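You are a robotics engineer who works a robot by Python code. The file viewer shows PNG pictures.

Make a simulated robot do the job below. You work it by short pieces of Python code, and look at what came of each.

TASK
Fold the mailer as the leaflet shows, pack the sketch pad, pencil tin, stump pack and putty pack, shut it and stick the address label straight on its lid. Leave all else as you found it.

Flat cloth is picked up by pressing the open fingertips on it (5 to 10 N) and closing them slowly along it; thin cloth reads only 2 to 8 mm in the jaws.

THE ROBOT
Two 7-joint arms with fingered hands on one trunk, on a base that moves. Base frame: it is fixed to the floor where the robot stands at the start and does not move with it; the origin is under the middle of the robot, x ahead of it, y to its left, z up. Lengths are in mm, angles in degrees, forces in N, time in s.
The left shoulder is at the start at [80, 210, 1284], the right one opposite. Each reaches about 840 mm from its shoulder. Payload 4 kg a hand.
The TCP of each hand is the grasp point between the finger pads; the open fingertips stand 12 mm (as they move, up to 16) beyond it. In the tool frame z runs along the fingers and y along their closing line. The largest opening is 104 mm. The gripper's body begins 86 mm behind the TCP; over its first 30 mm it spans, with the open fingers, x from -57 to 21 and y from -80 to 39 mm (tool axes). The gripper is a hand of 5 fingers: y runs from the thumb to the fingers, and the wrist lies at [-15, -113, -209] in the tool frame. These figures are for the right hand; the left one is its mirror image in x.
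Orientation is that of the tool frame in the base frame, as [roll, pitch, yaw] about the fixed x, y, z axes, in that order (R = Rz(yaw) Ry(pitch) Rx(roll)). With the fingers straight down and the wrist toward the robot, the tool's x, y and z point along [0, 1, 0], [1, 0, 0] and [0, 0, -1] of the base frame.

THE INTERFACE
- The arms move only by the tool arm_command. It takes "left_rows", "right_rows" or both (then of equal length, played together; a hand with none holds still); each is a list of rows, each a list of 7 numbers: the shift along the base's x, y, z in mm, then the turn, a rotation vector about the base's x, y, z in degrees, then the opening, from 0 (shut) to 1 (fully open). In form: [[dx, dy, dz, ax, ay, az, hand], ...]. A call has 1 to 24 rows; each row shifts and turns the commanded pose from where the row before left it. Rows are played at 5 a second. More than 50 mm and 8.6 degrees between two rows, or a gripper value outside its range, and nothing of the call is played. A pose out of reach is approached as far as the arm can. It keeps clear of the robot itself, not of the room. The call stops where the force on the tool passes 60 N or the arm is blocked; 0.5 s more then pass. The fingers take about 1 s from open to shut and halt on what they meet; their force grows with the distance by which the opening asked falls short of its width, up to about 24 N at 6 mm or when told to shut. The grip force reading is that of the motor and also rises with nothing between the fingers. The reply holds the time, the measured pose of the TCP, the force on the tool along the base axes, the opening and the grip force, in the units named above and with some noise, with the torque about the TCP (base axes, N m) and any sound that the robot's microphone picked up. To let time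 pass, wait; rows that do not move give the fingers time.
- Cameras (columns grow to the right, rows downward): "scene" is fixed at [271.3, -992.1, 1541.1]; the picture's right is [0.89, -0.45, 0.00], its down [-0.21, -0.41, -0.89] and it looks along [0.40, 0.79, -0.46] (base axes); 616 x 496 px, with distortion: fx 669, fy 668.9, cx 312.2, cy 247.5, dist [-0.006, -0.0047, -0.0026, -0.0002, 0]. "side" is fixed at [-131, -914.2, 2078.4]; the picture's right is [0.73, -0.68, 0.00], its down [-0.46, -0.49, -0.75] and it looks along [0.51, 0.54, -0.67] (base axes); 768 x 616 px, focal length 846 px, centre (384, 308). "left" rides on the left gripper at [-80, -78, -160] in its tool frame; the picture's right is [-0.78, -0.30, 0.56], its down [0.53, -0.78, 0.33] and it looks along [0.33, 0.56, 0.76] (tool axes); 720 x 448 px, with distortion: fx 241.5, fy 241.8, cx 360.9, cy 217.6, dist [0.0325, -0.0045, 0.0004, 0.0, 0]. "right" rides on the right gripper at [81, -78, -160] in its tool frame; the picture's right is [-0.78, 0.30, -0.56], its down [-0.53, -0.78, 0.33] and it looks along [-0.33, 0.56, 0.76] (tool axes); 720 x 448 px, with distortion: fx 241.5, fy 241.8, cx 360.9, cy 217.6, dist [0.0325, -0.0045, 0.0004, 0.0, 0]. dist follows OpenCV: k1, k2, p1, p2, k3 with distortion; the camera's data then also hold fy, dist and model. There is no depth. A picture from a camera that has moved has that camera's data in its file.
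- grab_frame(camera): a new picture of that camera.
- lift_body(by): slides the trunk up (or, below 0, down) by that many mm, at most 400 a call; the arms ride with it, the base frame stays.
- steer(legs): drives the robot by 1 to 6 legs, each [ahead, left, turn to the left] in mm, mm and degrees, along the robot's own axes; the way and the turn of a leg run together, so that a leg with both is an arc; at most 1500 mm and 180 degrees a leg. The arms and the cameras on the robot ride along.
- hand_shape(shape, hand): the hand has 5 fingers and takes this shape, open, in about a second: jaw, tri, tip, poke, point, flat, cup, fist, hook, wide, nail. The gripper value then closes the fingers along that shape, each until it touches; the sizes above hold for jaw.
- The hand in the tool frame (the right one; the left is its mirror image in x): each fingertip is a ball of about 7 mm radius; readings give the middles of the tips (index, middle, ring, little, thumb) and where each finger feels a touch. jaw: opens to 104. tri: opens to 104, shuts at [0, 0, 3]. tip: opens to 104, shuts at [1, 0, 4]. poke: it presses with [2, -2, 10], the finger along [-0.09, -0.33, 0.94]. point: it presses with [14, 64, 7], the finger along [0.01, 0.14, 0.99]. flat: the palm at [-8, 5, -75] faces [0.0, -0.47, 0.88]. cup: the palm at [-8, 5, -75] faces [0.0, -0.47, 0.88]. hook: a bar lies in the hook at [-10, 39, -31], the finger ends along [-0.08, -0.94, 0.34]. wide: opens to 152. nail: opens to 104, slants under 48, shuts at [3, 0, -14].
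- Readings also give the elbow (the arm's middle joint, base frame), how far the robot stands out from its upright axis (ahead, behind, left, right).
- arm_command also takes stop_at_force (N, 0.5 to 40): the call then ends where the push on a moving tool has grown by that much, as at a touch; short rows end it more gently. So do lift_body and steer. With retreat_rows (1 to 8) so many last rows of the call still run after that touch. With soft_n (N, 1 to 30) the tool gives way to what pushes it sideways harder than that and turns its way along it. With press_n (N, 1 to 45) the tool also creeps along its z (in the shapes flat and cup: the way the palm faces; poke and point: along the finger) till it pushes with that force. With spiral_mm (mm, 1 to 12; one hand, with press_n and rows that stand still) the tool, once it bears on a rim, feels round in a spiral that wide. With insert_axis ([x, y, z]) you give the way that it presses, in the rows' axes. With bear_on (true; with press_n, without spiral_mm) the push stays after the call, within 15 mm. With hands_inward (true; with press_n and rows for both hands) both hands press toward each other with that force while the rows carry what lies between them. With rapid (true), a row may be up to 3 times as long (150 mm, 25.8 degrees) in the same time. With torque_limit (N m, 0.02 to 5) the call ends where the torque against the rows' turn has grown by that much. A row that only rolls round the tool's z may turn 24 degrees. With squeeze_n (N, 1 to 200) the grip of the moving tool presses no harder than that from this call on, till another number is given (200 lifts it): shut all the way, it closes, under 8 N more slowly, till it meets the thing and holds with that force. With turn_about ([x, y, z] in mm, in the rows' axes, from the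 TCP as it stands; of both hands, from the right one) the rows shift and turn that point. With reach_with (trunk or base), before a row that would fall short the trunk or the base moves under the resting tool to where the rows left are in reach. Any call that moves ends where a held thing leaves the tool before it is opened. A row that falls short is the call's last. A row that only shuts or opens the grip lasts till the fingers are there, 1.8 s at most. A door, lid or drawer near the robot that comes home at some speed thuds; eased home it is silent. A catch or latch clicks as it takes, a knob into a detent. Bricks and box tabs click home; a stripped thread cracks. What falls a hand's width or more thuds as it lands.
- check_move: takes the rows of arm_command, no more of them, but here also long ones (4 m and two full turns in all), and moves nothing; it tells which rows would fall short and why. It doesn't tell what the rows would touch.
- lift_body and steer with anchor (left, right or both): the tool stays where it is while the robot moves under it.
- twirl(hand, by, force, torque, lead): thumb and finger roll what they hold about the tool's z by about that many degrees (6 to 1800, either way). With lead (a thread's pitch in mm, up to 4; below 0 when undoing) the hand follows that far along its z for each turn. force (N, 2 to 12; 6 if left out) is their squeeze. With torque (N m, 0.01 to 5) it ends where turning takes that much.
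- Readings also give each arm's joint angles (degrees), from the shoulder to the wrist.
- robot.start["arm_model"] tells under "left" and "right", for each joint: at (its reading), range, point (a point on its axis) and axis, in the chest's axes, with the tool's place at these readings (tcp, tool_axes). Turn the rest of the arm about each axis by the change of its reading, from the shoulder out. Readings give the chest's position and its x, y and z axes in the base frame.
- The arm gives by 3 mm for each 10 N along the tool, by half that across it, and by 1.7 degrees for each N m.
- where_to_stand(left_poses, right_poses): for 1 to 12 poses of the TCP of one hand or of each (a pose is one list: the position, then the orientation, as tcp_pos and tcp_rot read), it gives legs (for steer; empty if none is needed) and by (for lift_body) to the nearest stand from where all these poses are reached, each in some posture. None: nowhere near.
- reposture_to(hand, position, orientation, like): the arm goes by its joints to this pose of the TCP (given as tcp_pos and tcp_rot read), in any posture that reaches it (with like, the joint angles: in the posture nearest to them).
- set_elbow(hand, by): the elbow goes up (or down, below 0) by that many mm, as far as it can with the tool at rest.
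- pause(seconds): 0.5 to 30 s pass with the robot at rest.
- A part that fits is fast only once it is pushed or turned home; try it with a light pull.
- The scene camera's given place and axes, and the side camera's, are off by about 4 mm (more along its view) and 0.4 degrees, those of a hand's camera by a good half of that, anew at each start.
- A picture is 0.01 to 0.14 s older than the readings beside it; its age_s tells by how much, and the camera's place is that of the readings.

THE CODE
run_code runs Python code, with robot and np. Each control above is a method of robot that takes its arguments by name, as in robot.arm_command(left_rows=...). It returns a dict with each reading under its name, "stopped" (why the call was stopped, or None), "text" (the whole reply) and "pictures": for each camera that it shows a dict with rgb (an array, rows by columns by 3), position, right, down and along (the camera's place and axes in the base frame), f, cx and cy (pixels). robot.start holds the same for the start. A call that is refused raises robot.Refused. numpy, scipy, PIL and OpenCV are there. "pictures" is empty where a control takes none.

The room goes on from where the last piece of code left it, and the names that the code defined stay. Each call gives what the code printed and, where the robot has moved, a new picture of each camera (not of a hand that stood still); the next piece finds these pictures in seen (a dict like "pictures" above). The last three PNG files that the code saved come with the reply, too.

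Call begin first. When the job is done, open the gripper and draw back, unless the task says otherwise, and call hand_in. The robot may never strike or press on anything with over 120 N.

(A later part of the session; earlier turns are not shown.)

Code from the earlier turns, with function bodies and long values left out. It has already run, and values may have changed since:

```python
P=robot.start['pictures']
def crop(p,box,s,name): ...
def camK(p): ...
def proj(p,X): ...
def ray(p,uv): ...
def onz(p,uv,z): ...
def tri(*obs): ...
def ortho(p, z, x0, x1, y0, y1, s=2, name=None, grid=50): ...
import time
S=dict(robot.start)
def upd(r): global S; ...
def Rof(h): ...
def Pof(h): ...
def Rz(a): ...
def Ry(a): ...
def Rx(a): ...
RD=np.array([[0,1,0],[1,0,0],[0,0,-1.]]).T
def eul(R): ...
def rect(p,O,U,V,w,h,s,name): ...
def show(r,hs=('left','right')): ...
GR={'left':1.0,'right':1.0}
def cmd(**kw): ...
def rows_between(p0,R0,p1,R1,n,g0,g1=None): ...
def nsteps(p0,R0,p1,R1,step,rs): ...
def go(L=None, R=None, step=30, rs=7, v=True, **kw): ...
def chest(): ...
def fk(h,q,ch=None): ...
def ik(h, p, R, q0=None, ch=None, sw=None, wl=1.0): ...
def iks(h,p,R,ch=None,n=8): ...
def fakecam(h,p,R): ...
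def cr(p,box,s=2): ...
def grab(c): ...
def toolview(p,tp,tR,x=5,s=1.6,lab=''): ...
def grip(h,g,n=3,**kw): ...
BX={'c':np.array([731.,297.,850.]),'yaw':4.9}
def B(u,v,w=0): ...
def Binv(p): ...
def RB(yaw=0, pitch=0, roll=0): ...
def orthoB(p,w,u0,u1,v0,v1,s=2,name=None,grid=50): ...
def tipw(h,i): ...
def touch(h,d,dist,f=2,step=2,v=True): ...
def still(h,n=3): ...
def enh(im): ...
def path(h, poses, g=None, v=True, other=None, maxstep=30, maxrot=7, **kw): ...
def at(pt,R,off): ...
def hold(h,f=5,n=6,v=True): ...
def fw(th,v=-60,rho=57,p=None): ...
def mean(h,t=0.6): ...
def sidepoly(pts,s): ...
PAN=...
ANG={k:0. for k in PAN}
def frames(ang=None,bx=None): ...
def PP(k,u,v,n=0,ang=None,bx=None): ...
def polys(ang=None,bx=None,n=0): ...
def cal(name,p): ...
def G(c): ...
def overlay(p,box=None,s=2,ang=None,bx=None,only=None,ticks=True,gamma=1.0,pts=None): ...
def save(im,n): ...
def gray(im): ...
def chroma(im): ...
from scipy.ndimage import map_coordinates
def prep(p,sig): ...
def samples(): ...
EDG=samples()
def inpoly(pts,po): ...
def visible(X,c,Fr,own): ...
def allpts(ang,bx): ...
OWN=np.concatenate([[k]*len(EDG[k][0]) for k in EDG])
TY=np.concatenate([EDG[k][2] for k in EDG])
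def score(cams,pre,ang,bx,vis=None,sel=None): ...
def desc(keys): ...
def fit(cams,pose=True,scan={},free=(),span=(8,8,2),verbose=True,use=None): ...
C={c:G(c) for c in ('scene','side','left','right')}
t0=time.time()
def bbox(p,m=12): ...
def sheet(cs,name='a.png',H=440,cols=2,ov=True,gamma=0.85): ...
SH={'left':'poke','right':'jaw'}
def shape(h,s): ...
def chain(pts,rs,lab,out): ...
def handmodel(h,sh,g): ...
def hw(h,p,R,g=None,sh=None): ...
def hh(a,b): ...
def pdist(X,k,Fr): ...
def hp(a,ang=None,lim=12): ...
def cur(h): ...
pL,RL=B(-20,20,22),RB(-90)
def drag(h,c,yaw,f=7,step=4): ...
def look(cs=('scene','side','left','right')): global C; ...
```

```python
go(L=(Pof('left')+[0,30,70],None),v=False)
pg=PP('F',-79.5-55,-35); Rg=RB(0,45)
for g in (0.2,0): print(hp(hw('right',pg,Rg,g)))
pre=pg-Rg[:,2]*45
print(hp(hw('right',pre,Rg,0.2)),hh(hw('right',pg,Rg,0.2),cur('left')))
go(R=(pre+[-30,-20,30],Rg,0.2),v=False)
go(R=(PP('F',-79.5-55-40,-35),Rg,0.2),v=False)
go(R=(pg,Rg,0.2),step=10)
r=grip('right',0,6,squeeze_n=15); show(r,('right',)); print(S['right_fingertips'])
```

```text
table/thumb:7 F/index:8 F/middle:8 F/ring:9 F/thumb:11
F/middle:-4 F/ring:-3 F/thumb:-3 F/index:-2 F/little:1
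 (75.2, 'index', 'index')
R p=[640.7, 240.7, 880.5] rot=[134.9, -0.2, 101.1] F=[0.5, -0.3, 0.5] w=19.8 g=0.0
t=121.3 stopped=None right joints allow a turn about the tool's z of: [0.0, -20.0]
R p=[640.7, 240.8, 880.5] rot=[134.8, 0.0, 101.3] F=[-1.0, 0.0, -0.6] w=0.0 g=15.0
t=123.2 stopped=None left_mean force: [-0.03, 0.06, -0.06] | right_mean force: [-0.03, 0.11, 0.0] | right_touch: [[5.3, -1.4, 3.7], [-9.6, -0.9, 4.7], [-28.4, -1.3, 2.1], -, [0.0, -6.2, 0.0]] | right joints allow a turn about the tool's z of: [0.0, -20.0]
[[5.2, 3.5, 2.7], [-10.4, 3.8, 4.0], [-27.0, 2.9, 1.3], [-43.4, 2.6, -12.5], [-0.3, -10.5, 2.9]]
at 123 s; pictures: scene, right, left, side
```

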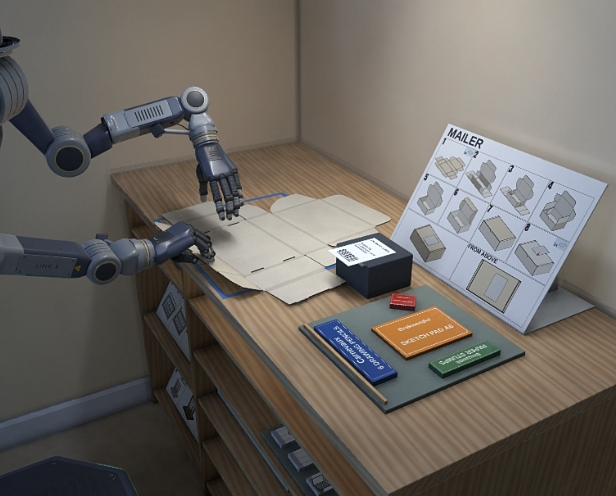

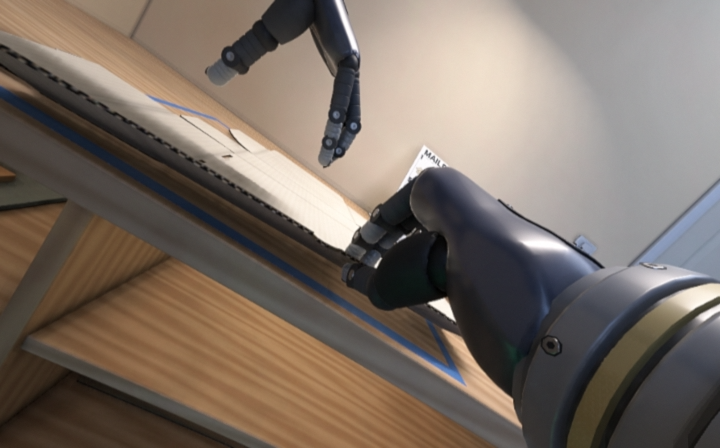

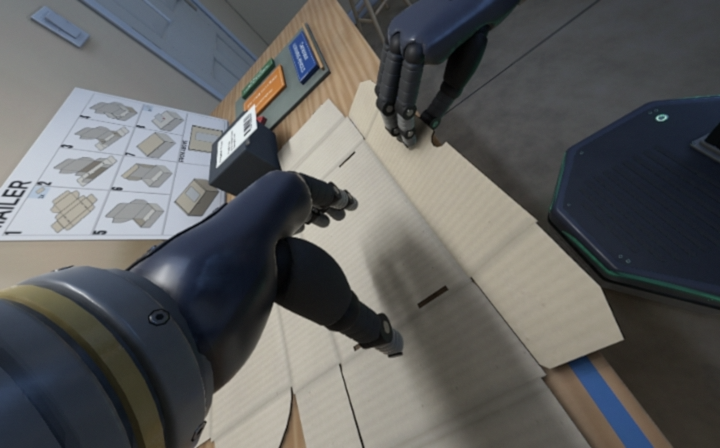

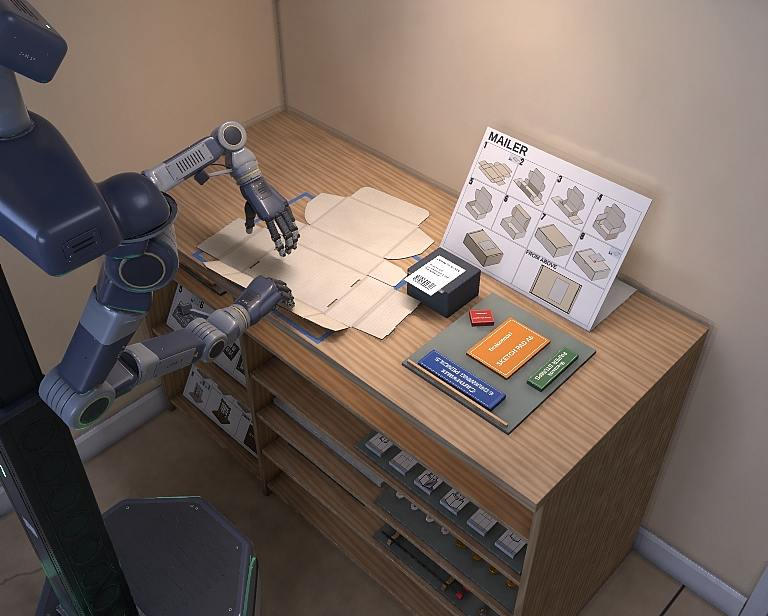

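```python
print(S['right_joint angles'],S['right_elbow'])
def carry(h,c,yaw,dz=0,step=6):
    dy=yaw-BX['yaw']; c=np.array([c[0],c[1],850.])
    r=path(h,[(c+Rz(dy)@(Pof(h)-BX['c'])+[0,0,dz],Rz(dy)@Rof(h))],maxstep=step,maxrot=1.5)
    BX['c']=c; BX['yaw']=yaw
carry('right',(735,330),4,dz=1)
print(S['right_joint angles'],S['right_elbow'])
fit(look(),free=['F'],span=(12,12,4)); sheet(C.values(),H=330)
```

```text
[32.4, -27.0, -38.7, 86.7, -6.9, 16.6, -10.3] [146.5, 116.1, 1051.6]
R p=[611.6, 284.2, 882.1] rot=[134.8, -0.1, 94.2] F=[-0.7, 0.2, -0.4] w=0.0 g=15.0
t=127.1 stopped=None right_touch: [[5.7, -1.5, 4.0], [-10.2, -2.5, 5.0], [-27.8, -3.0, 2.2], -, [-0.4, -6.1, 0.5]] | right joints allow a turn about the tool's z of: [0.0, -230.0]
[30.7, -27.9, -52.4, 82.3, 40.1, 31.2, -55.9] [138.2, 110.2, 1055.0]
box [738.5 321.5 850. ] -0.33 {'F': 34} score 870
at 127 s; pictures: scene, right, side, a.png
```

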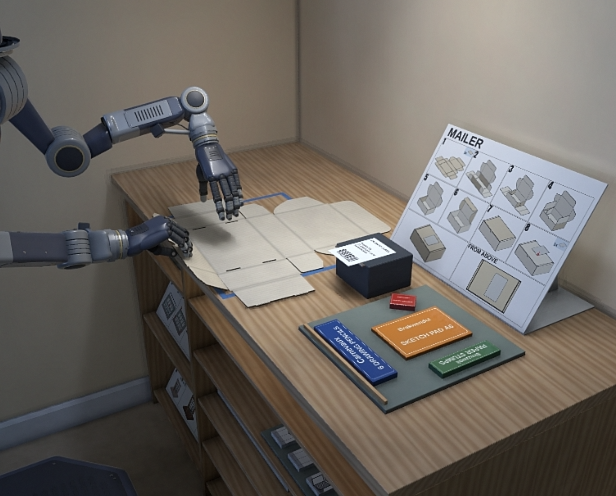

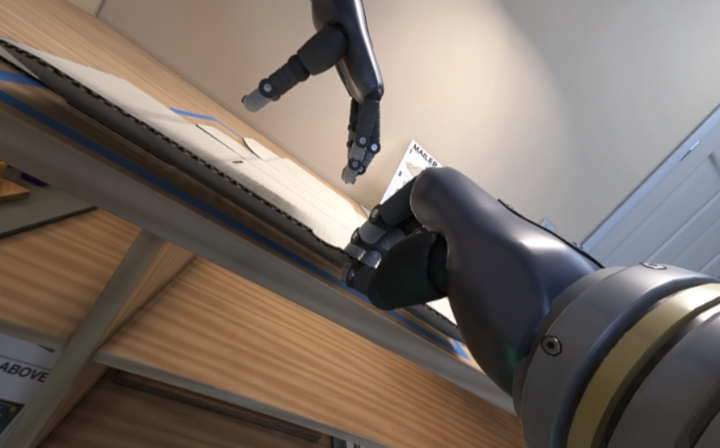

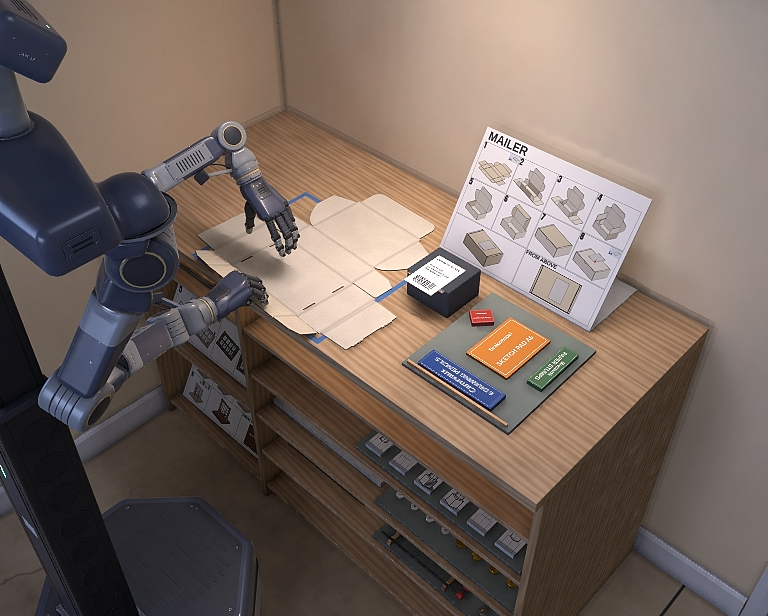

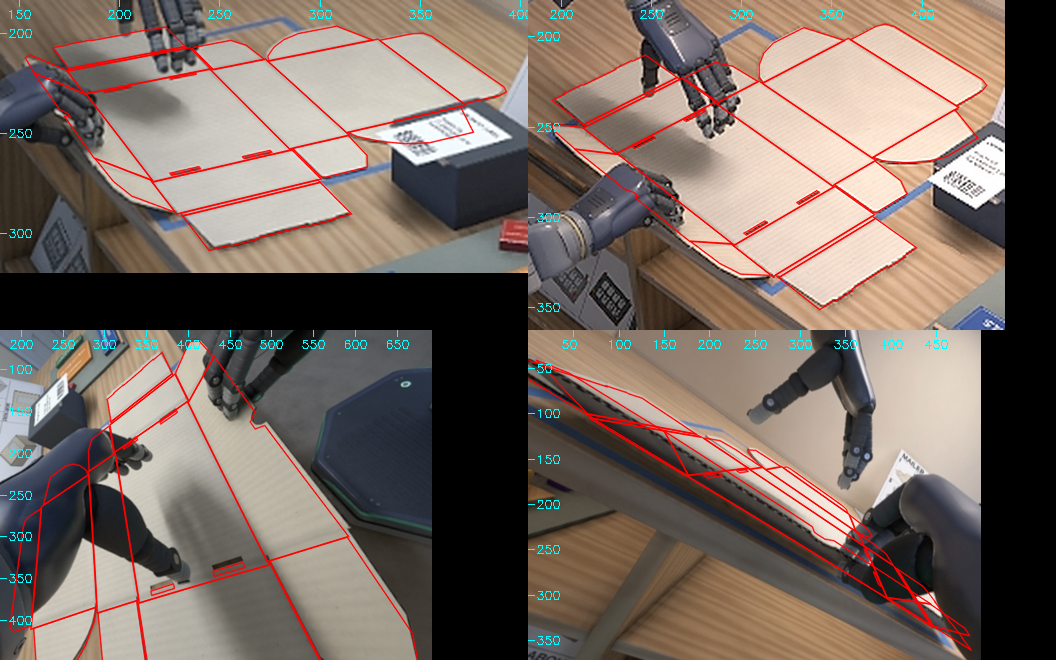

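```python
go(R=(Pof('right')+[0,4,-4],Rz(5)@Rof('right')),step=2,rs=1,v=False)
grip('right',0.25,4,squeeze_n=200)
go(R=(Pof('right')+[-22,0,22],None),v=False); go(R=(Pof('right')+[10,-30,70],RB(0,25)),v=False)
go(R=([640,130,1020],RB(10,0),1),L=([700,480,1020],RB(0,0)),v=False)
BX['yaw']=4; BX['c']=np.array([738,333,850.])
fit(look(),free=['F'],span=(12,12,4)); sheet(C.values(),H=330)
def CH(x,y,z,hd=4): return np.array([x,y,z],float),Rz(hd)
def rotv(th): return Rz(BX['yaw'])@Ry(-th)@Rz(-BX['yaw'])
IDX=np.array([0,59,3.])
def lidpose(th,u=235,v=150,roll=None,al=20,yaw=115):
    R=rotv(th*0.8 if roll is None else roll)@RB(yaw,-(90-al))
    return at(PP('DL',u,v,-8,ang={**ANG,'K':th}),R,IDX)
for ch in (CH(310,300,1250),CH(310,300,1320)):
    q=[0,30,0,80,0,-80,80]
    for th in (0,20,45,70,95,120):
        o=ik('left',*lidpose(th),q,ch); q=o[0]; print(th,o)
    print(ik('right',B(-20,0,12),Rz(BX['yaw'])@Ry(-12)@Rz(90)@RD,[30,20,-40,100,0,-80,60],ch))
```

```text
box [741.  322.5 850. ] -1.17 {'F': 27} score 1217
0 (array([ 21. ,  70.2, -86. ,  32.5, 107.7, -60.6, 110.1]), 0.0, 30.5, array([ 619.,  652., 1148.]))
20 (array([ 29.3,  49.1, -48.6,  62.2,  63. , -66.1, 114.1]), 0.0, 48.9, array([ 547.,  647., 1044.]))
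45 (array([ 44.2,  33.6, -52.4,  87.7,  56.3, -57.8, 107.4]), 0.0, 57.2, array([465., 642., 994.]))
70 (array([ 80.1,  21.2, -82.8, 103.2,  64.6, -41.7,  85.5]), 0.0, 26.9, array([364., 623., 970.]))
95 (array([ 107. ,   38.3, -126. ,  104.5,  155.2,  -17.4,   -7.2]), 0.1, 0.0, array([ 288.,  692., 1022.]))
120 (array([ 107. ,   31.2, -124.4,   80.8,  164. ,  -58.2,  -33.7]), 36.8, 0.0, array([298., 663., 999.]))
(array([ 44.2,  30.8, -83.6,  99.8,  47.5, -66.5, -45.2]), 0.0, 47.2, array([505., -17., 992.]))
0 (array([ 12. ,  66. , -94.5,  14.7, 124.4, -57. ,  95.9]), 0.0, 12.7, array([ 631.,  610., 1200.]))
20 (array([ 29.6,  47.4, -56.3,  53.3,  69.6, -55.6, 106.6]), 0.0, 51.3, array([ 541.,  647., 1109.]))
45 (array([ 48.4,  30.7, -61. ,  79.6,  61.2, -47.4,  98.4]), 0.0, 58.6, array([ 447.,  640., 1058.]))
70 (array([ 79.6,   4.9, -71.5,  93. ,  68. , -48.1,  60.5]), 0.0, 27.4, array([ 356.,  536., 1021.]))
95 (array([-55.2, -24.1,  47.4,  91. , 134.8, -33.1,  -1.9]), 0.0, 29.2, array([ 277.,  611., 1052.]))
120 (array([-18.5, -16.7,  25.8,  72. , 139.7, -68.4, -29.9]), 0.0, 24.3, array([ 271.,  532., 1038.]))
(array([ 48.3,  28.3, -92.1,  90. ,  47.8, -55. , -51.6]), 0.0, 54.9, array([ 491.,  -18., 1057.]))
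at 138 s; pictures: scene, right, left, side, a.png
```

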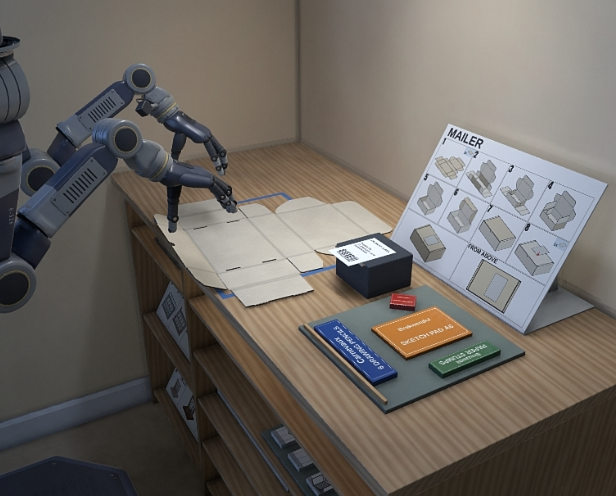

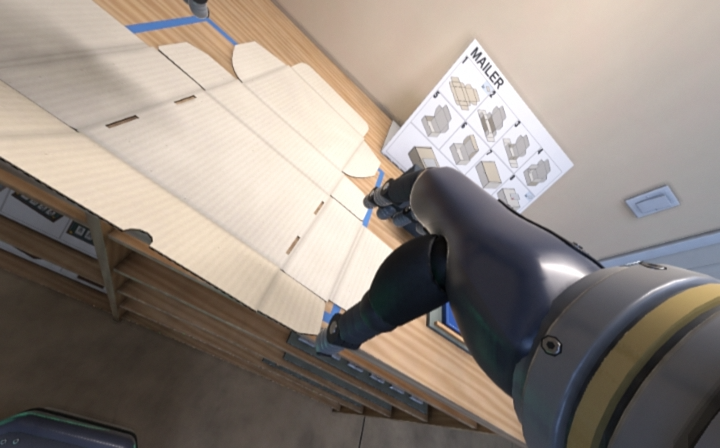

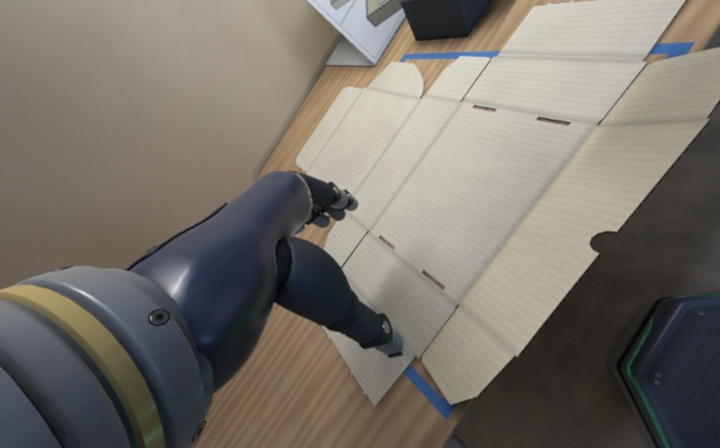

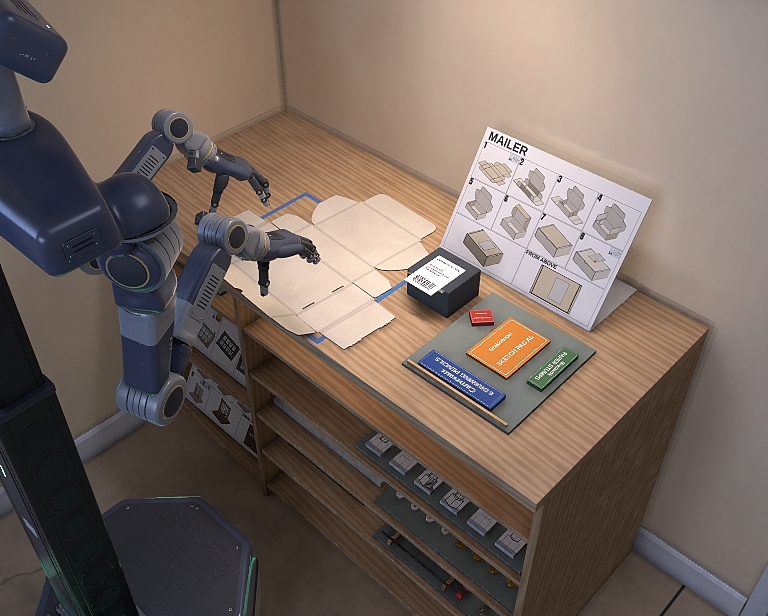

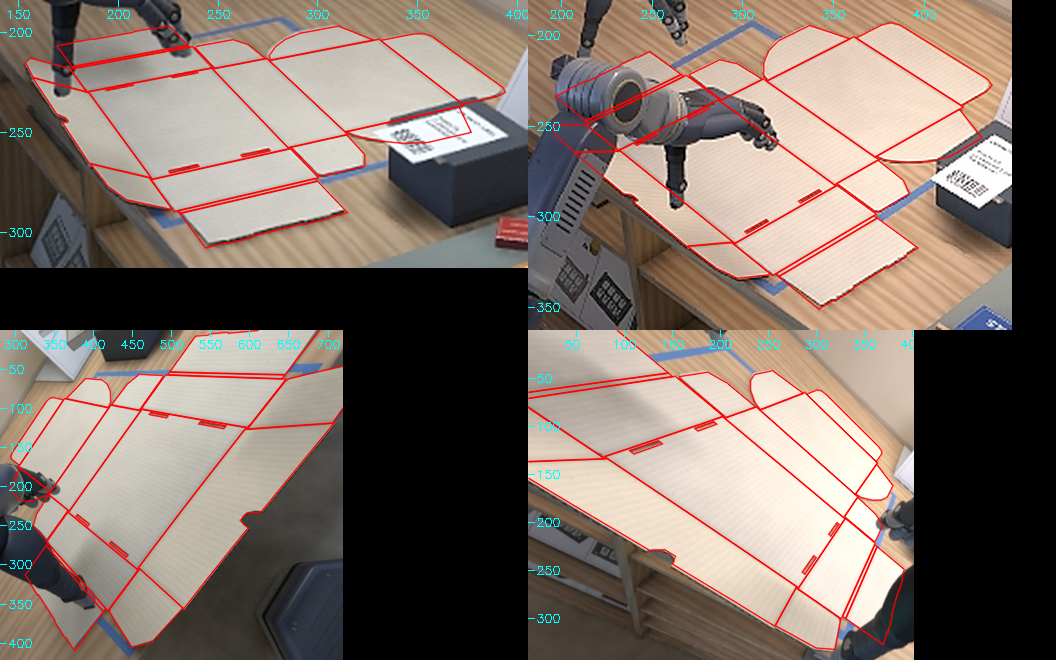

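```python
r=upd(robot.steer(legs=[[115,35,-1]])); show(r); print(r['robot x, y, heading'])
r=upd(robot.lift_body(by=-40)); print(r['chest position'])
print('far-left corner',tri((cal('scene',P['scene']),(299,142)),(cal('side',P['side']),(286,109))),tri((cal('scene',P['scene']),(111,174)),(cal('side',P['side']),(103,196))))
def touchpose(h,k,u,v,side,R,off,ang,labs,g=None,sh=None,gap=0):
    # put tool point off over (u,v) of panel k on the given side so that the named parts just touch
    A={**ANG,**ang}; Fr=frames(A); Rk,tk=Fr[k]
    for n in np.arange(70,-20,-0.5):
        p=Rk@np.array([u,v,side*n])+tk-R@np.array(off,float); a=hw(h,p,R,g,sh); m=np.isin(a[2],labs)
        if (pdist(a[0][m],k,Fr)-a[1][m]).min()<=gap: break
    return p,R
def lidpose(th,u=235,v=145,al=20,yaw=112):
    R=rotv(np.interp(th,[0,60,125],[0,40,62]))@RB(yaw,-(90-al))
    return touchpose('left','DL',u,v,-1,R,IDX,{'K':th},['index'],1,'tip')
pH,RH=B(-20,0,12),Rz(BX['yaw'])@Ry(-10)@Rz(90)@RD
q=[20,60,-80,40,100,-60,100]
for th in (8,20,45,70,95,110,125):
    p,R=lidpose(th); o=ik('left',p,R,q); q=o[0]; a=hw('left',p,R,1,'tip')
    print(th,Binv(p+R@IDX),o,hp(a,{'K':th}),hh(a,hw('right',pH,RH,1,'jaw')),'|',hp(hw('right',pH,RH,1,'jaw'),{'K':th}))
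```

```text
L p=[820.9, 478.6, 992.5] rot=[179.9, 0.0, 62.1] F=[-0.2, 0.3, 0.1] w=102.0 g=0.0
R p=[736.5, 212.4, 1001.6] rot=[170.6, 0.5, 95.0] F=[-0.5, -0.1, 0.1] w=97.0 g=0.0
t=141.7 stopped=None 
[300.6, 301.8, 2.9]
[304.5, 301.4, 1275.0]
far-left corner (array([1211.8,  936.8,  848.2]), [2.7, 2.7]) (array([583.8, 891.3, 856.1]), [0.1, 0.1])
8 [239.1 145.  -17.5] (array([ 21.3,  67.7, -92.7,  29.6, 116.8, -53. ,  99.2]), 0.0, 27.6, array([ 617.,  647., 1162.])) table/index:-25 DL/curl:-8 DL/index:0 (172.2, 'curl', 'little') | base/index:-2 base/thumb:0 table/index:0 base/middle:1 base/ring:8
20 [239.5 145.   16.1] (array([ 26.6,  53.6, -56.1,  46.8,  73.9, -59.5, 105. ]), 0.0, 44.8, array([ 568.,  644., 1088.])) DL/curl:-7 DL/index:0 table/index:9 (167.1, 'curl', 'little') | base/index:-2 base/thumb:0 table/index:0 base/middle:1 base/ring:8
45 [218.1 145.   82.3] (array([ 37.3,  38.8, -49.7,  73.9,  59.6, -57.8, 103.6]), 0.0, 57.2, array([ 498.,  641., 1033.])) DL/curl:-5 DL/index:0 (150.9, 'curl', 'little') | base/index:-2 base/thumb:0 table/index:0 base/middle:1 base/ring:8
70 [169.8 145.  133.6] (array([ 56.4,  27.9, -61.8,  94.2,  57.8, -52.5,  98.4]), 0.0, 50.6, array([ 424.,  638., 1006.])) DL/curl:-3 DL/index:0 (129.1, 'curl', 'little') | base/index:-2 base/thumb:0 table/index:0 base/middle:1 base/ring:8
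95 [101.3 145.  159. ] (array([ 78.3,   3.1, -65.1, 109.8,  54.6, -63.6,  77.1]), 0.0, 28.7, array([355., 525., 975.])) DL/curl:-1 DL/index:0 (113.9, 'curl', 'little') | base/index:-2 base/thumb:0 table/index:0 base/middle:1 base/ring:8
110 [ 56.4 145.  158.1] (array([-59.3, -27.9,  58.6, 115.4,  70.7, -37.7,  77.1]), 0.0, 31.6, array([ 275.,  630., 1015.])) DL/curl:0 DL/index:0 (107.1, 'curl', 'ring') | T/wrist:-10 lid/wrist:-7 DR/wrist:-3 base/index:-2 base/thumb:0 table/index:0 base/middle:1 base/ring:8
125 [ 13.2 145.  144.4] (array([-42.8, -36.1,  40.6, 116.1,  91.9, -29.4,  50. ]), 0.0, 29.9, array([ 219.,  627., 1042.])) DL/curl:-1 DL/index:0 T/thumb:1 (102.3, 'curl', 'middle') | lid/wrist:-37 T/wrist:-27 DR/wrist:-22 lid/palm:-18 lid/little:-10 base/index:-2 base/thumb:0 table/index:0 base/middle:1
at 143 s; pictures: scene, right, left, side
```

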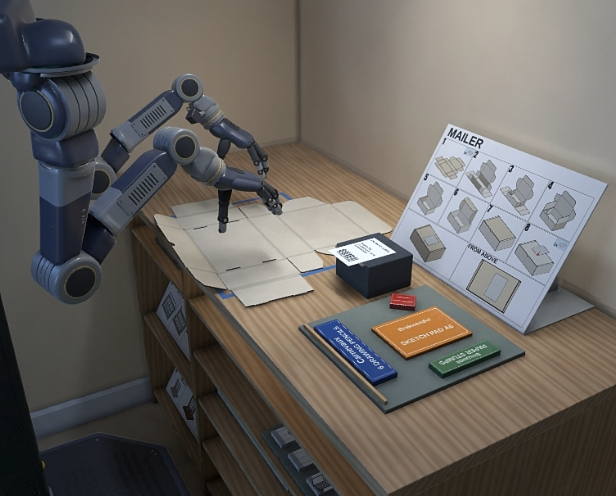

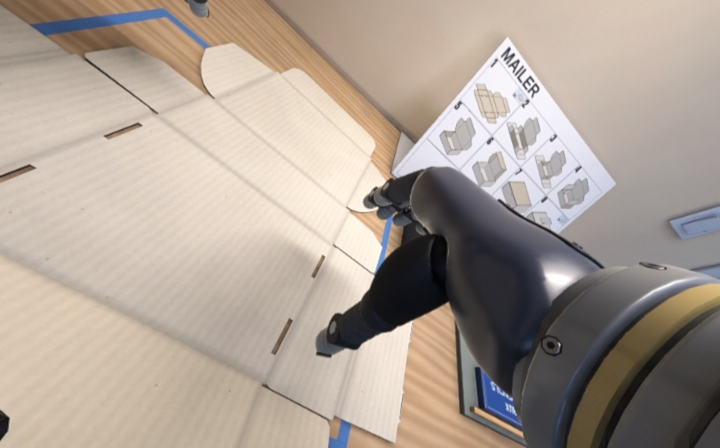

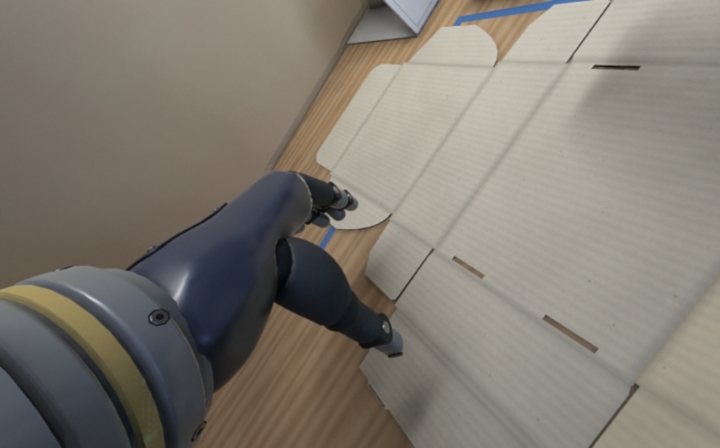

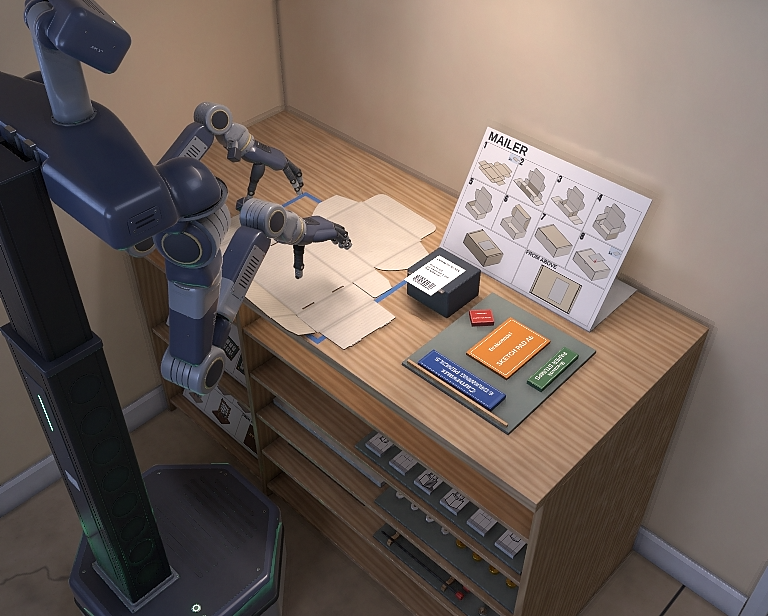

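```python
def cmd(**kw):
    r=upd(robot.arm_command(**kw))
    for h in ('left','right'):
        if kw.get(h+'_rows') is not None: GR[h]=kw[h+'_rows'][-1][6]
    ex=[l for l in r['text'].split('\n') if any(w in l for w in ('short','sound','click','thud','crack','reach','blocked','heard'))]
    if (r['stopped'] and 'as was asked' not in r['stopped']) or ex: print('!!',r['stopped'],ex)
    return r
def holder(h,u,v,yaw,lean,g=1,pitch=0,sh='jaw',up=0):
    # lean>0 tips the wrist toward the index side
    sg=1 if h=='right' else -1
    R=RB(yaw,pitch)@Ry(-sg*lean); p=B(u,v,0); a=hw(h,p,R,g,sh); p=p+[0,0,852.5+up-(a[0][:,2]-a[1]).min()]
    return p,R
for yaw,lean,u,v in [(90,20,-35,0),(90,28,-30,0),(60,20,-25,0),(60,30,-20,0),(45,25,-15,0)]:
    p,R=holder('right',u,v,yaw,lean); a=hw('right',p,R,1,'jaw')
    print(yaw,lean,Binv(p+R@[-15,-113,-209]),ik('right',p,R,[40,30,-80,100,40,-60,-45])[:3])
    for th in (115,125): print('   ',th,hp(a,{'K':th},8))
```

```text
90 20 [ -92.4 -113.   216.8] (array([ 53.6,  26.2, -96.4, 102.2,  37.3, -58.1, -47.7]), 0.0, 44.8)
    115 base/index:0 table/index:2 base/thumb:3 base/middle:6
    125 T/wrist:-31 lid/wrist:-13 DR/wrist:-4 base/index:0 lid/palm:0 table/index:2 base/thumb:3 base/middle:6
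90 28 [-114.9 -113.   207.4] (array([-77.9,  -4.2,  51.1, 104.4,  24.5, -61.5, -71.3]), 0.0, 29.1)
    115 base/index:0 table/index:2 base/thumb:4
    125 T/wrist:-8 base/index:0 table/index:2 base/thumb:4 lid/wrist:6
60 20 [-131.2  -69.2  216.8] (array([  43.8,   29.9, -102.1,  104. ,    6. ,  -61.5,    5.5]), 0.0, 43.0)
    115 base/index:0 table/index:2 base/thumb:3 base/middle:6
    125 lid/little:-6 lid/palm:-5 K/little:-2 T/wrist:0 base/index:0 table/index:2 base/thumb:3 base/middle:6 lid/ring:6
60 30 [-155.7  -52.1  204.5] (array([  39.2,   32.6, -107.4,  103.5,   -7. ,  -64.1,   14.6]), 0.0, 39.6)
    115 base/index:0 table/index:2 base/thumb:4
    125 K/little:-4 lid/little:-4 base/index:0 lid/palm:2 table/index:2 base/thumb:4 lid/ring:8
45 25 [-147.7  -27.1  211.4] (array([  23.9,   46.6, -106.9,  100.2,    1.1,  -75. ,   43.5]), 0.0, 40.0)
    115 K/little:-5 lid/little:-3 base/index:0 table/index:2 base/thumb:4 K/ring:6 lid/ring:6 base/middle:8
    125 lid/palm:-12 lid/little:-10 lid/ring:-8 K/little:-6 K/ring:-6 base/index:0 table/index:2 base/thumb:4 lid/middle:5
at 143 s; pictures: none, as the robot has not moved
```

```python
def repo(h,p,R,q0=None):
    o=ik(h,np.array(p,float),R,q0); 
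    r=upd(robot.reposture_to(hand=h,position=[float(x) for x in p],orientation=eul(R),like=o[0].tolist()))
    print('repo',h,o[1:3],Pof(h),S[h+'_joint angles'],r['stopped']); return r
go(R=([720,120,1020],RB(40,0),1),L=([800,540,1050],None),v=False)
shape('left','tip')
Rn=RB(108,-66)
p,_=at(B(235,205,130),Rn,IDX)
repo('left',p,Rn,[25,55,-60,45,80,-60,105])
pH,RH=holder('right',-30,0,75,22,pitch=-1.5)
go(R=(pH+[0,0,50],RH),v=False); go(R=(pH+[0,0,8],RH),v=False)
touch('right',(0,0,-1),16,4,1.5)
go(L=at(B(235,205,25),Rn,IDX)); print(S['left_fingertips'],S['left_joint angles'])
```

```text
!! None ['right hand out of reach, approached as far as the arm can: row 1 (row 1: joint 5, 7 at its end (1 is at the shoulder); short by 16.0 mm and 5.0 degrees)']
repo left (0.0, 27.9) [ 985.9  501.6 1035.2] [21.6, 75.8, -52.7, 30.0, 78.7, -86.3, 106.3] None
!! None ['right hand out of reach, approached as far as the arm can: row 1 (row 1: joint 5, 7 at its end (1 is at the shoulder); short by 4.0 mm and 4.0 degrees)']
!! None ['right hand out of reach, approached as far as the arm can: row 1 (row 1: joint 5, 7 at its end (1 is at the shoulder); short by 5.0 mm and 4.0 degrees)']
R p=[730.9, 224.9, 939.5] rot=[170.3, 4.2, 101.1] F=[-0.6, -0.6, -0.1] w=97.0 g=0.1
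t=154.8 stopped=None right joints allow a turn about the tool's z of: [60.0, 0.0]
L p=[987.6, 503.3, 929.5] rot=[-114.1, 0.1, -163.1] F=[1.4, 0.3, 0.3] w=103.8 g=0.1
t=156.8 stopped=None left joints allow a turn about the tool's z of: [120.0, 0.0]
[[0.7, 57.8, 2.6], [9.2, -4.7, -46.9], [25.3, -6.9, -55.4], [35.5, -8.0, -61.9], [-0.2, -59.7, 1.9]] [16.0, 69.9, -50.6, 15.8, 76.7, -76.3, 94.2]
at 157 s; pictures: scene, right, left, side
```

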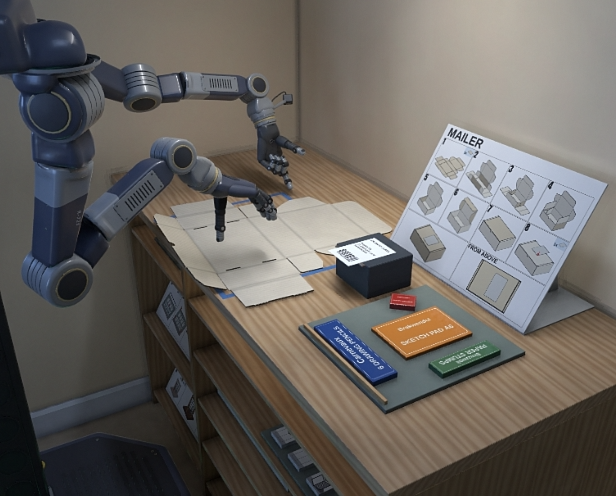

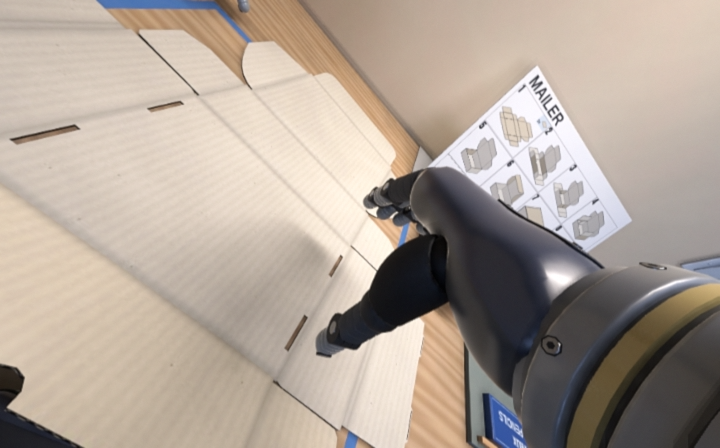

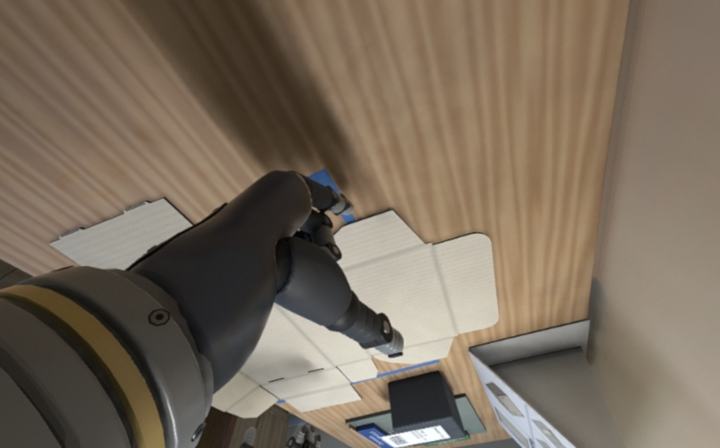

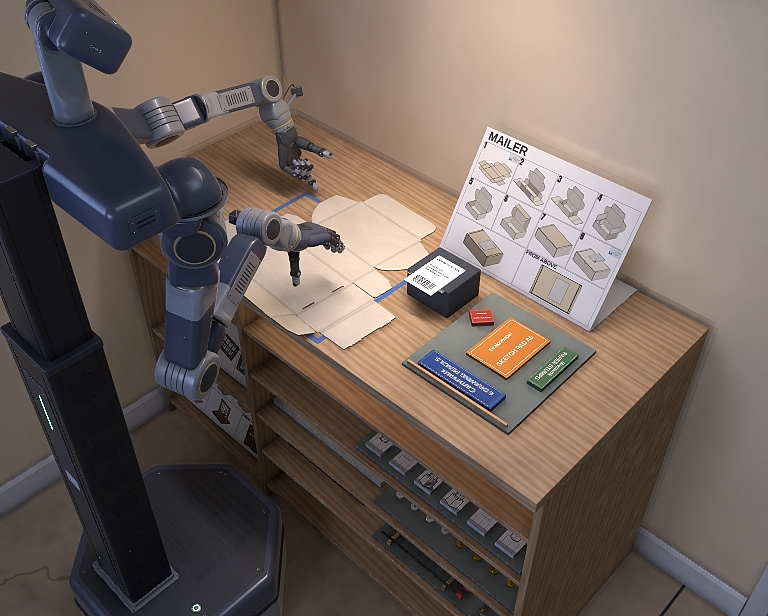

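```python
print(S['right_joint angles'])
go(R=(Pof('right')+[-10,-40,110],RB(5,8)),L=(Pof('left')+[0,0,45],None)); print(S['right_joint angles'])
upd(robot.lift_body(by=-25))
repo('right',[700,190,1040],RB(40,0),[40,30,-80,100,20,-70,0])
```

```text
[33.3, -8.0, -54.4, 121.1, 162.6, 70.2, -173.2]
!! None ['right hand out of reach, approached as far as the arm can: row 3 (row 3: joint 5, 7 at its end (1 is at the shoulder); short by 30.0 mm and 2.0 degrees)']
L p=[987.6, 503.6, 964.5] rot=[-114.1, 0.1, -163.2] F=[0.1, -0.1, 0.0] w=103.8 g=0.1
R p=[724.8, 208.0, 994.4] rot=[170.9, 2.1, 96.9] F=[2.2, -0.3, 0.1] w=97.0 g=0.0
t=160.5 stopped=None right hand out of reach, approached as far as the arm can: row 3 (row 3: joint 5, 7 at its end (1 is at the shoulder); short by 30.0 mm and 2.0 degrees) | left joints allow a turn about the tool's z of: [130.0, 0.0] | right joints allow a turn about the tool's z of: [120.0, 0.0]
[93.6, -4.9, -114.0, 128.6, 163.7, 85.1, -171.9]
repo right (0.0, 18.5) [ 699.3  190.  1040.1] [58.3, 57.0, -71.4, 128.4, 58.3, -88.5, 19.3] None
at 166 s; pictures: scene, right, left, side
```

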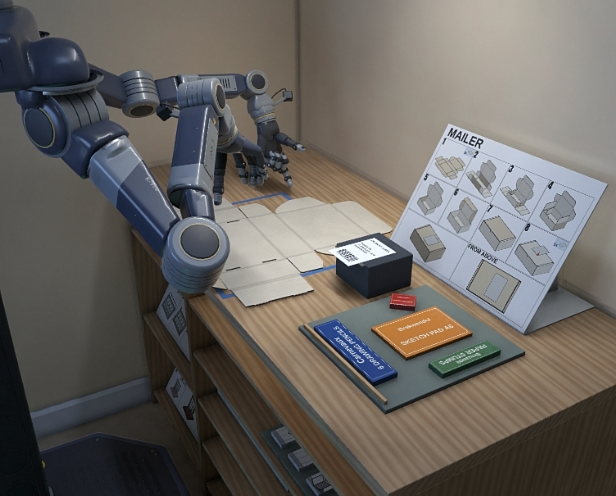

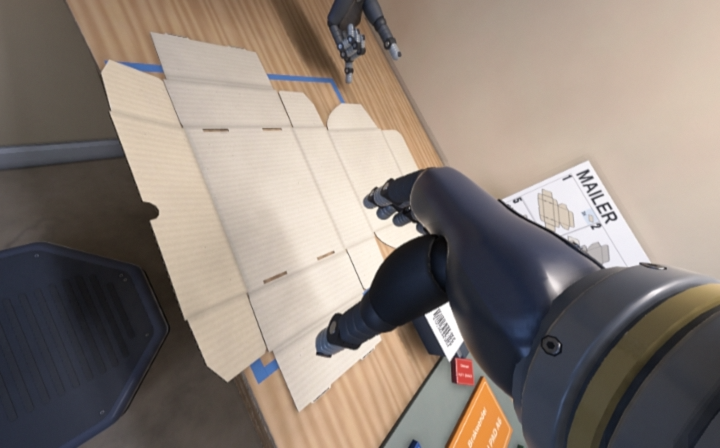

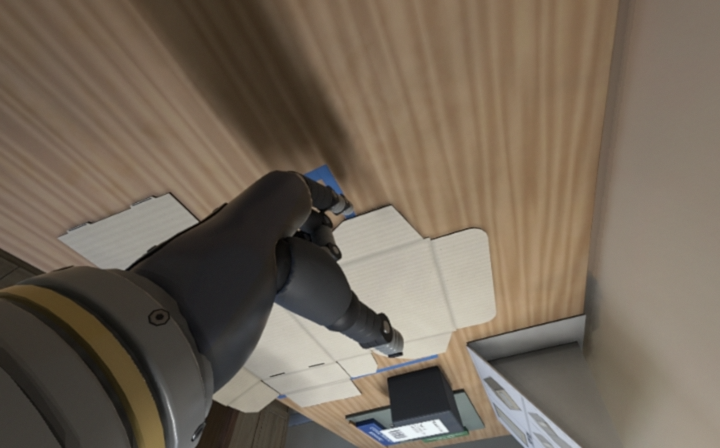

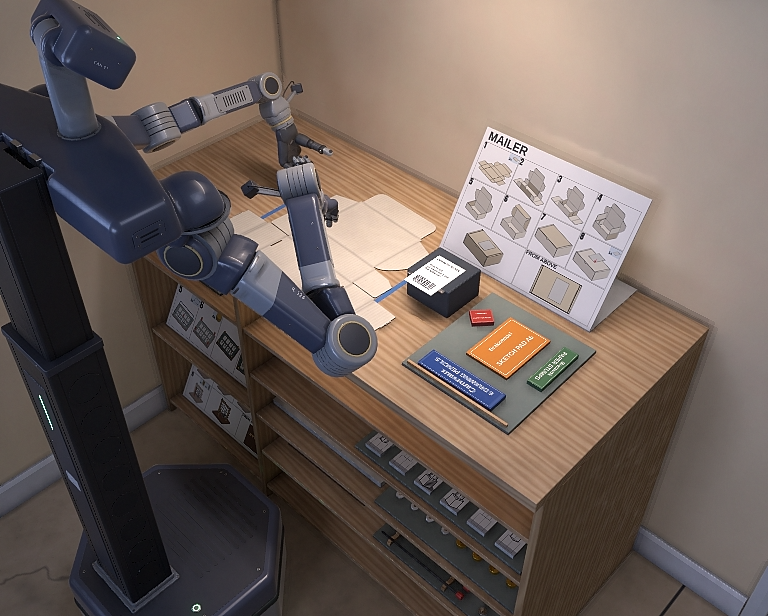

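```python
fit(look(),free=['F'],span=None)
pH,RH=holder('right',-30,0,75,22,pitch=-1.5)
go(R=(pH+[0,0,50],RH),v=False); go(R=(pH+[0,0,8],RH),v=False)
touch('right',(0,0,-1),16,4,1.5)
def nudge(h,d,n=2,v=True,**kw):
    r=cmd(**{h+'_rows':[[*(np.array(d,float)/n).tolist(),0,0,0,GR[h]]]*n+[[0,0,0,0,0,0,GR[h]]]*3},**kw)
    if v: print(h,Pof(h),r.get(h+'_mean force'),r.get(h+'_touch'))
    return r
nudge('right',(0,0,-2.5)); print(S['right_fingertips'],S['right_elbow'])
go(L=at(B(235,197,18),Rn,IDX),v=False)
touch('left',(0,0,-1),16,1.5,1); nudge('left',(0,0,0)); print(Binv(tipw('left',0)),S['left_fingertips'][0],S['left_joint angles'])
```

```text
box [740. 323. 850.] -1.0 {'F': 28} score 922
R p=[710.0, 323.5, 864.5] rot=[-178.8, 21.8, 164.3] F=[-0.4, -0.1, 1.6] w=97.0 g=0.0
t=175.3 stopped=stopped in row 11 (right hand): the force on the tool changed by as much as was asked; the commanded pose now lies on the row's line, as far along as the tool got right_touch: [[8.9, 61.6, 7.5], -, -, -, -] | right joints allow a turn about the tool's z of: [230.0, -210.0] | stopped in row 11 (right hand): the force on the tool changed by as much as was asked; the commanded pose now lies on the row's line, as far along as the tool got
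right [709.  325.1 867.1] [0.39, 1.33, 3.52] [[9.2, 61.1, 8.6], None, None, None, None]
[[6.2, 55.1, 4.0], [-10.9, 59.3, 4.1], [-27.9, 59.7, -0.2], [-42.0, 52.8, -16.8], [-0.6, -59.6, 2.0]] [548.5, -56.5, 1037.2]
L p=[984.7, 493.7, 911.0] rot=[-114.1, 0.1, -163.2] F=[0.7, 0.6, 1.1] w=101.5 g=0.1
t=180.8 stopped=stopped in row 14 (left hand): the force on the tool changed by as much as was asked; the commanded pose now lies on the row's line, as far along as the tool got right_touch: [[10.9, 54.4, 10.6], -, -, -, -] | left joints allow a turn about the tool's z of: [130.0, 0.0] | stopped in row 14 (left hand): the force on the tool changed by as much as was asked; the commanded pose now lies on the row's line, as far along as the tool got
left [984.7 493.7 911. ] [0.17, 0.02, -0.06] None
[235.8 195.3   8.6] [-0.5, 56.5, 2.1] [17.8, 68.9, -53.0, 21.5, 77.5, -76.8, 98.1]
at 182 s; pictures: scene, right, left, side
```

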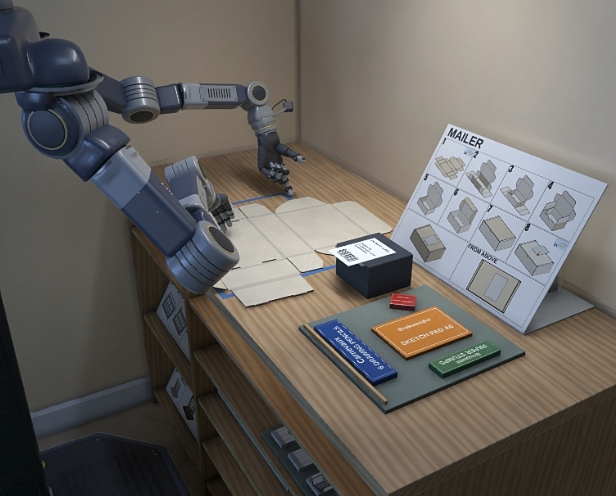

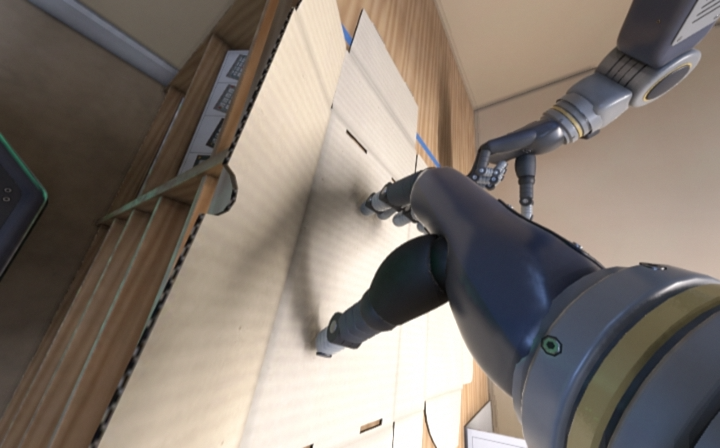

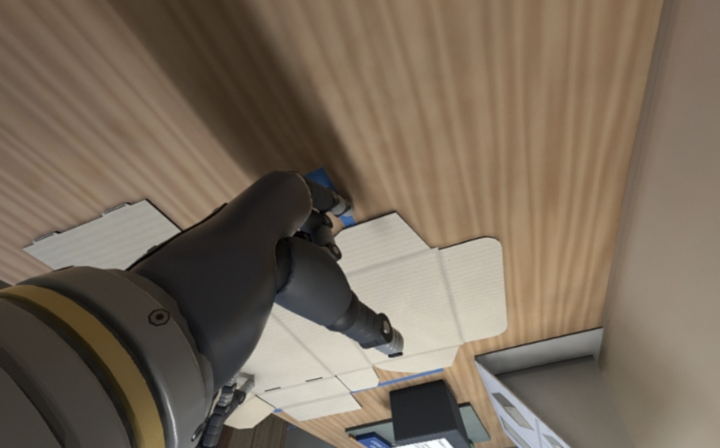

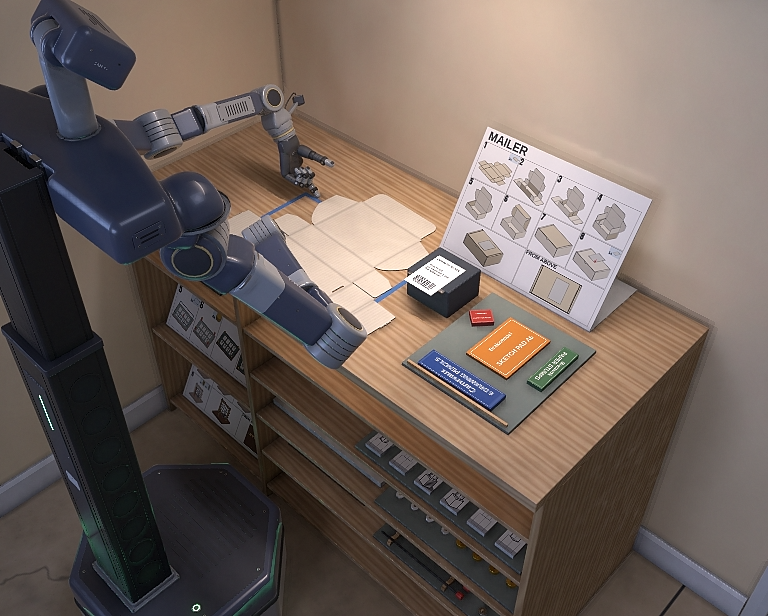

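```python
def st(h):
    print(h,Pof(h),S[h+'_tcp_rot'],'F',S.get(h+'_mean force'),'touch',LAST.get(h+'_touch'),'tips',S[h+'_fingertips'][0],S[h+'_fingertips'][4],'q',S[h+'_joint angles'])
def upd(r):
    global LAST
    LAST=r
    for k,v in r.items():
        if k!='pictures': S[k]=v
    return r
upd(robot.pause(seconds=0.5)); st('right')
for i in range(3):
    nudge('right',(0,0,-1.5),v=False); st('right')
    if S['right_mean force'][2]>10: break
st('left')
```

```text
right [709.7 324.4 866.7] [-179.7, 21.7, 163.9] F [-0.23, -0.34, 0.8] touch [[9.9, 58.9, 9.9], None, None, None, None] tips [6.1, 53.0, 3.4] [-0.6, -59.6, 2.0] q [42.1, 45.1, -105.5, 108.4, 21.5, -55.8, -0.5]
right [710.  326.1 864.7] [179.8, 21.7, 163.7] F [0.9, 0.09, 3.34] touch [[9.0, 58.0, 10.5], None, None, None, None] tips [6.5, 51.0, 5.2] [-0.6, -59.6, 2.0] q [42.3, 44.9, -105.7, 108.5, 21.1, -55.4, -0.3]
right [710.  326.1 865. ] [179.5, 21.6, 163.7] F [0.66, -0.81, 6.51] touch [[7.9, 55.4, 11.3], None, None, None, None] tips [5.0, 49.8, 5.3] [-0.6, -59.6, 2.0] q [42.8, 44.7, -106.0, 108.4, 20.9, -54.8, -0.4]
right [710.4 326.1 864.8] [179.1, 21.7, 163.3] F [0.74, -1.63, 8.28] touch [[10.1, 56.1, 10.2], None, None, None, None] tips [5.9, 50.9, 4.8] [-0.6, -59.6, 2.0] q [43.0, 44.6, -106.2, 108.4, 20.7, -54.4, -0.4]
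left [984.4 493.5 911.1] [-114.1, 0.1, -163.1] F [-0.21, -0.24, 0.15] touch None tips [-0.5, 56.5, 2.1] [-0.2, -59.7, 1.9] q [17.7, 68.9, -53.0, 21.4, 77.5, -76.8, 98.0]
at 187 s; pictures: scene, side
```

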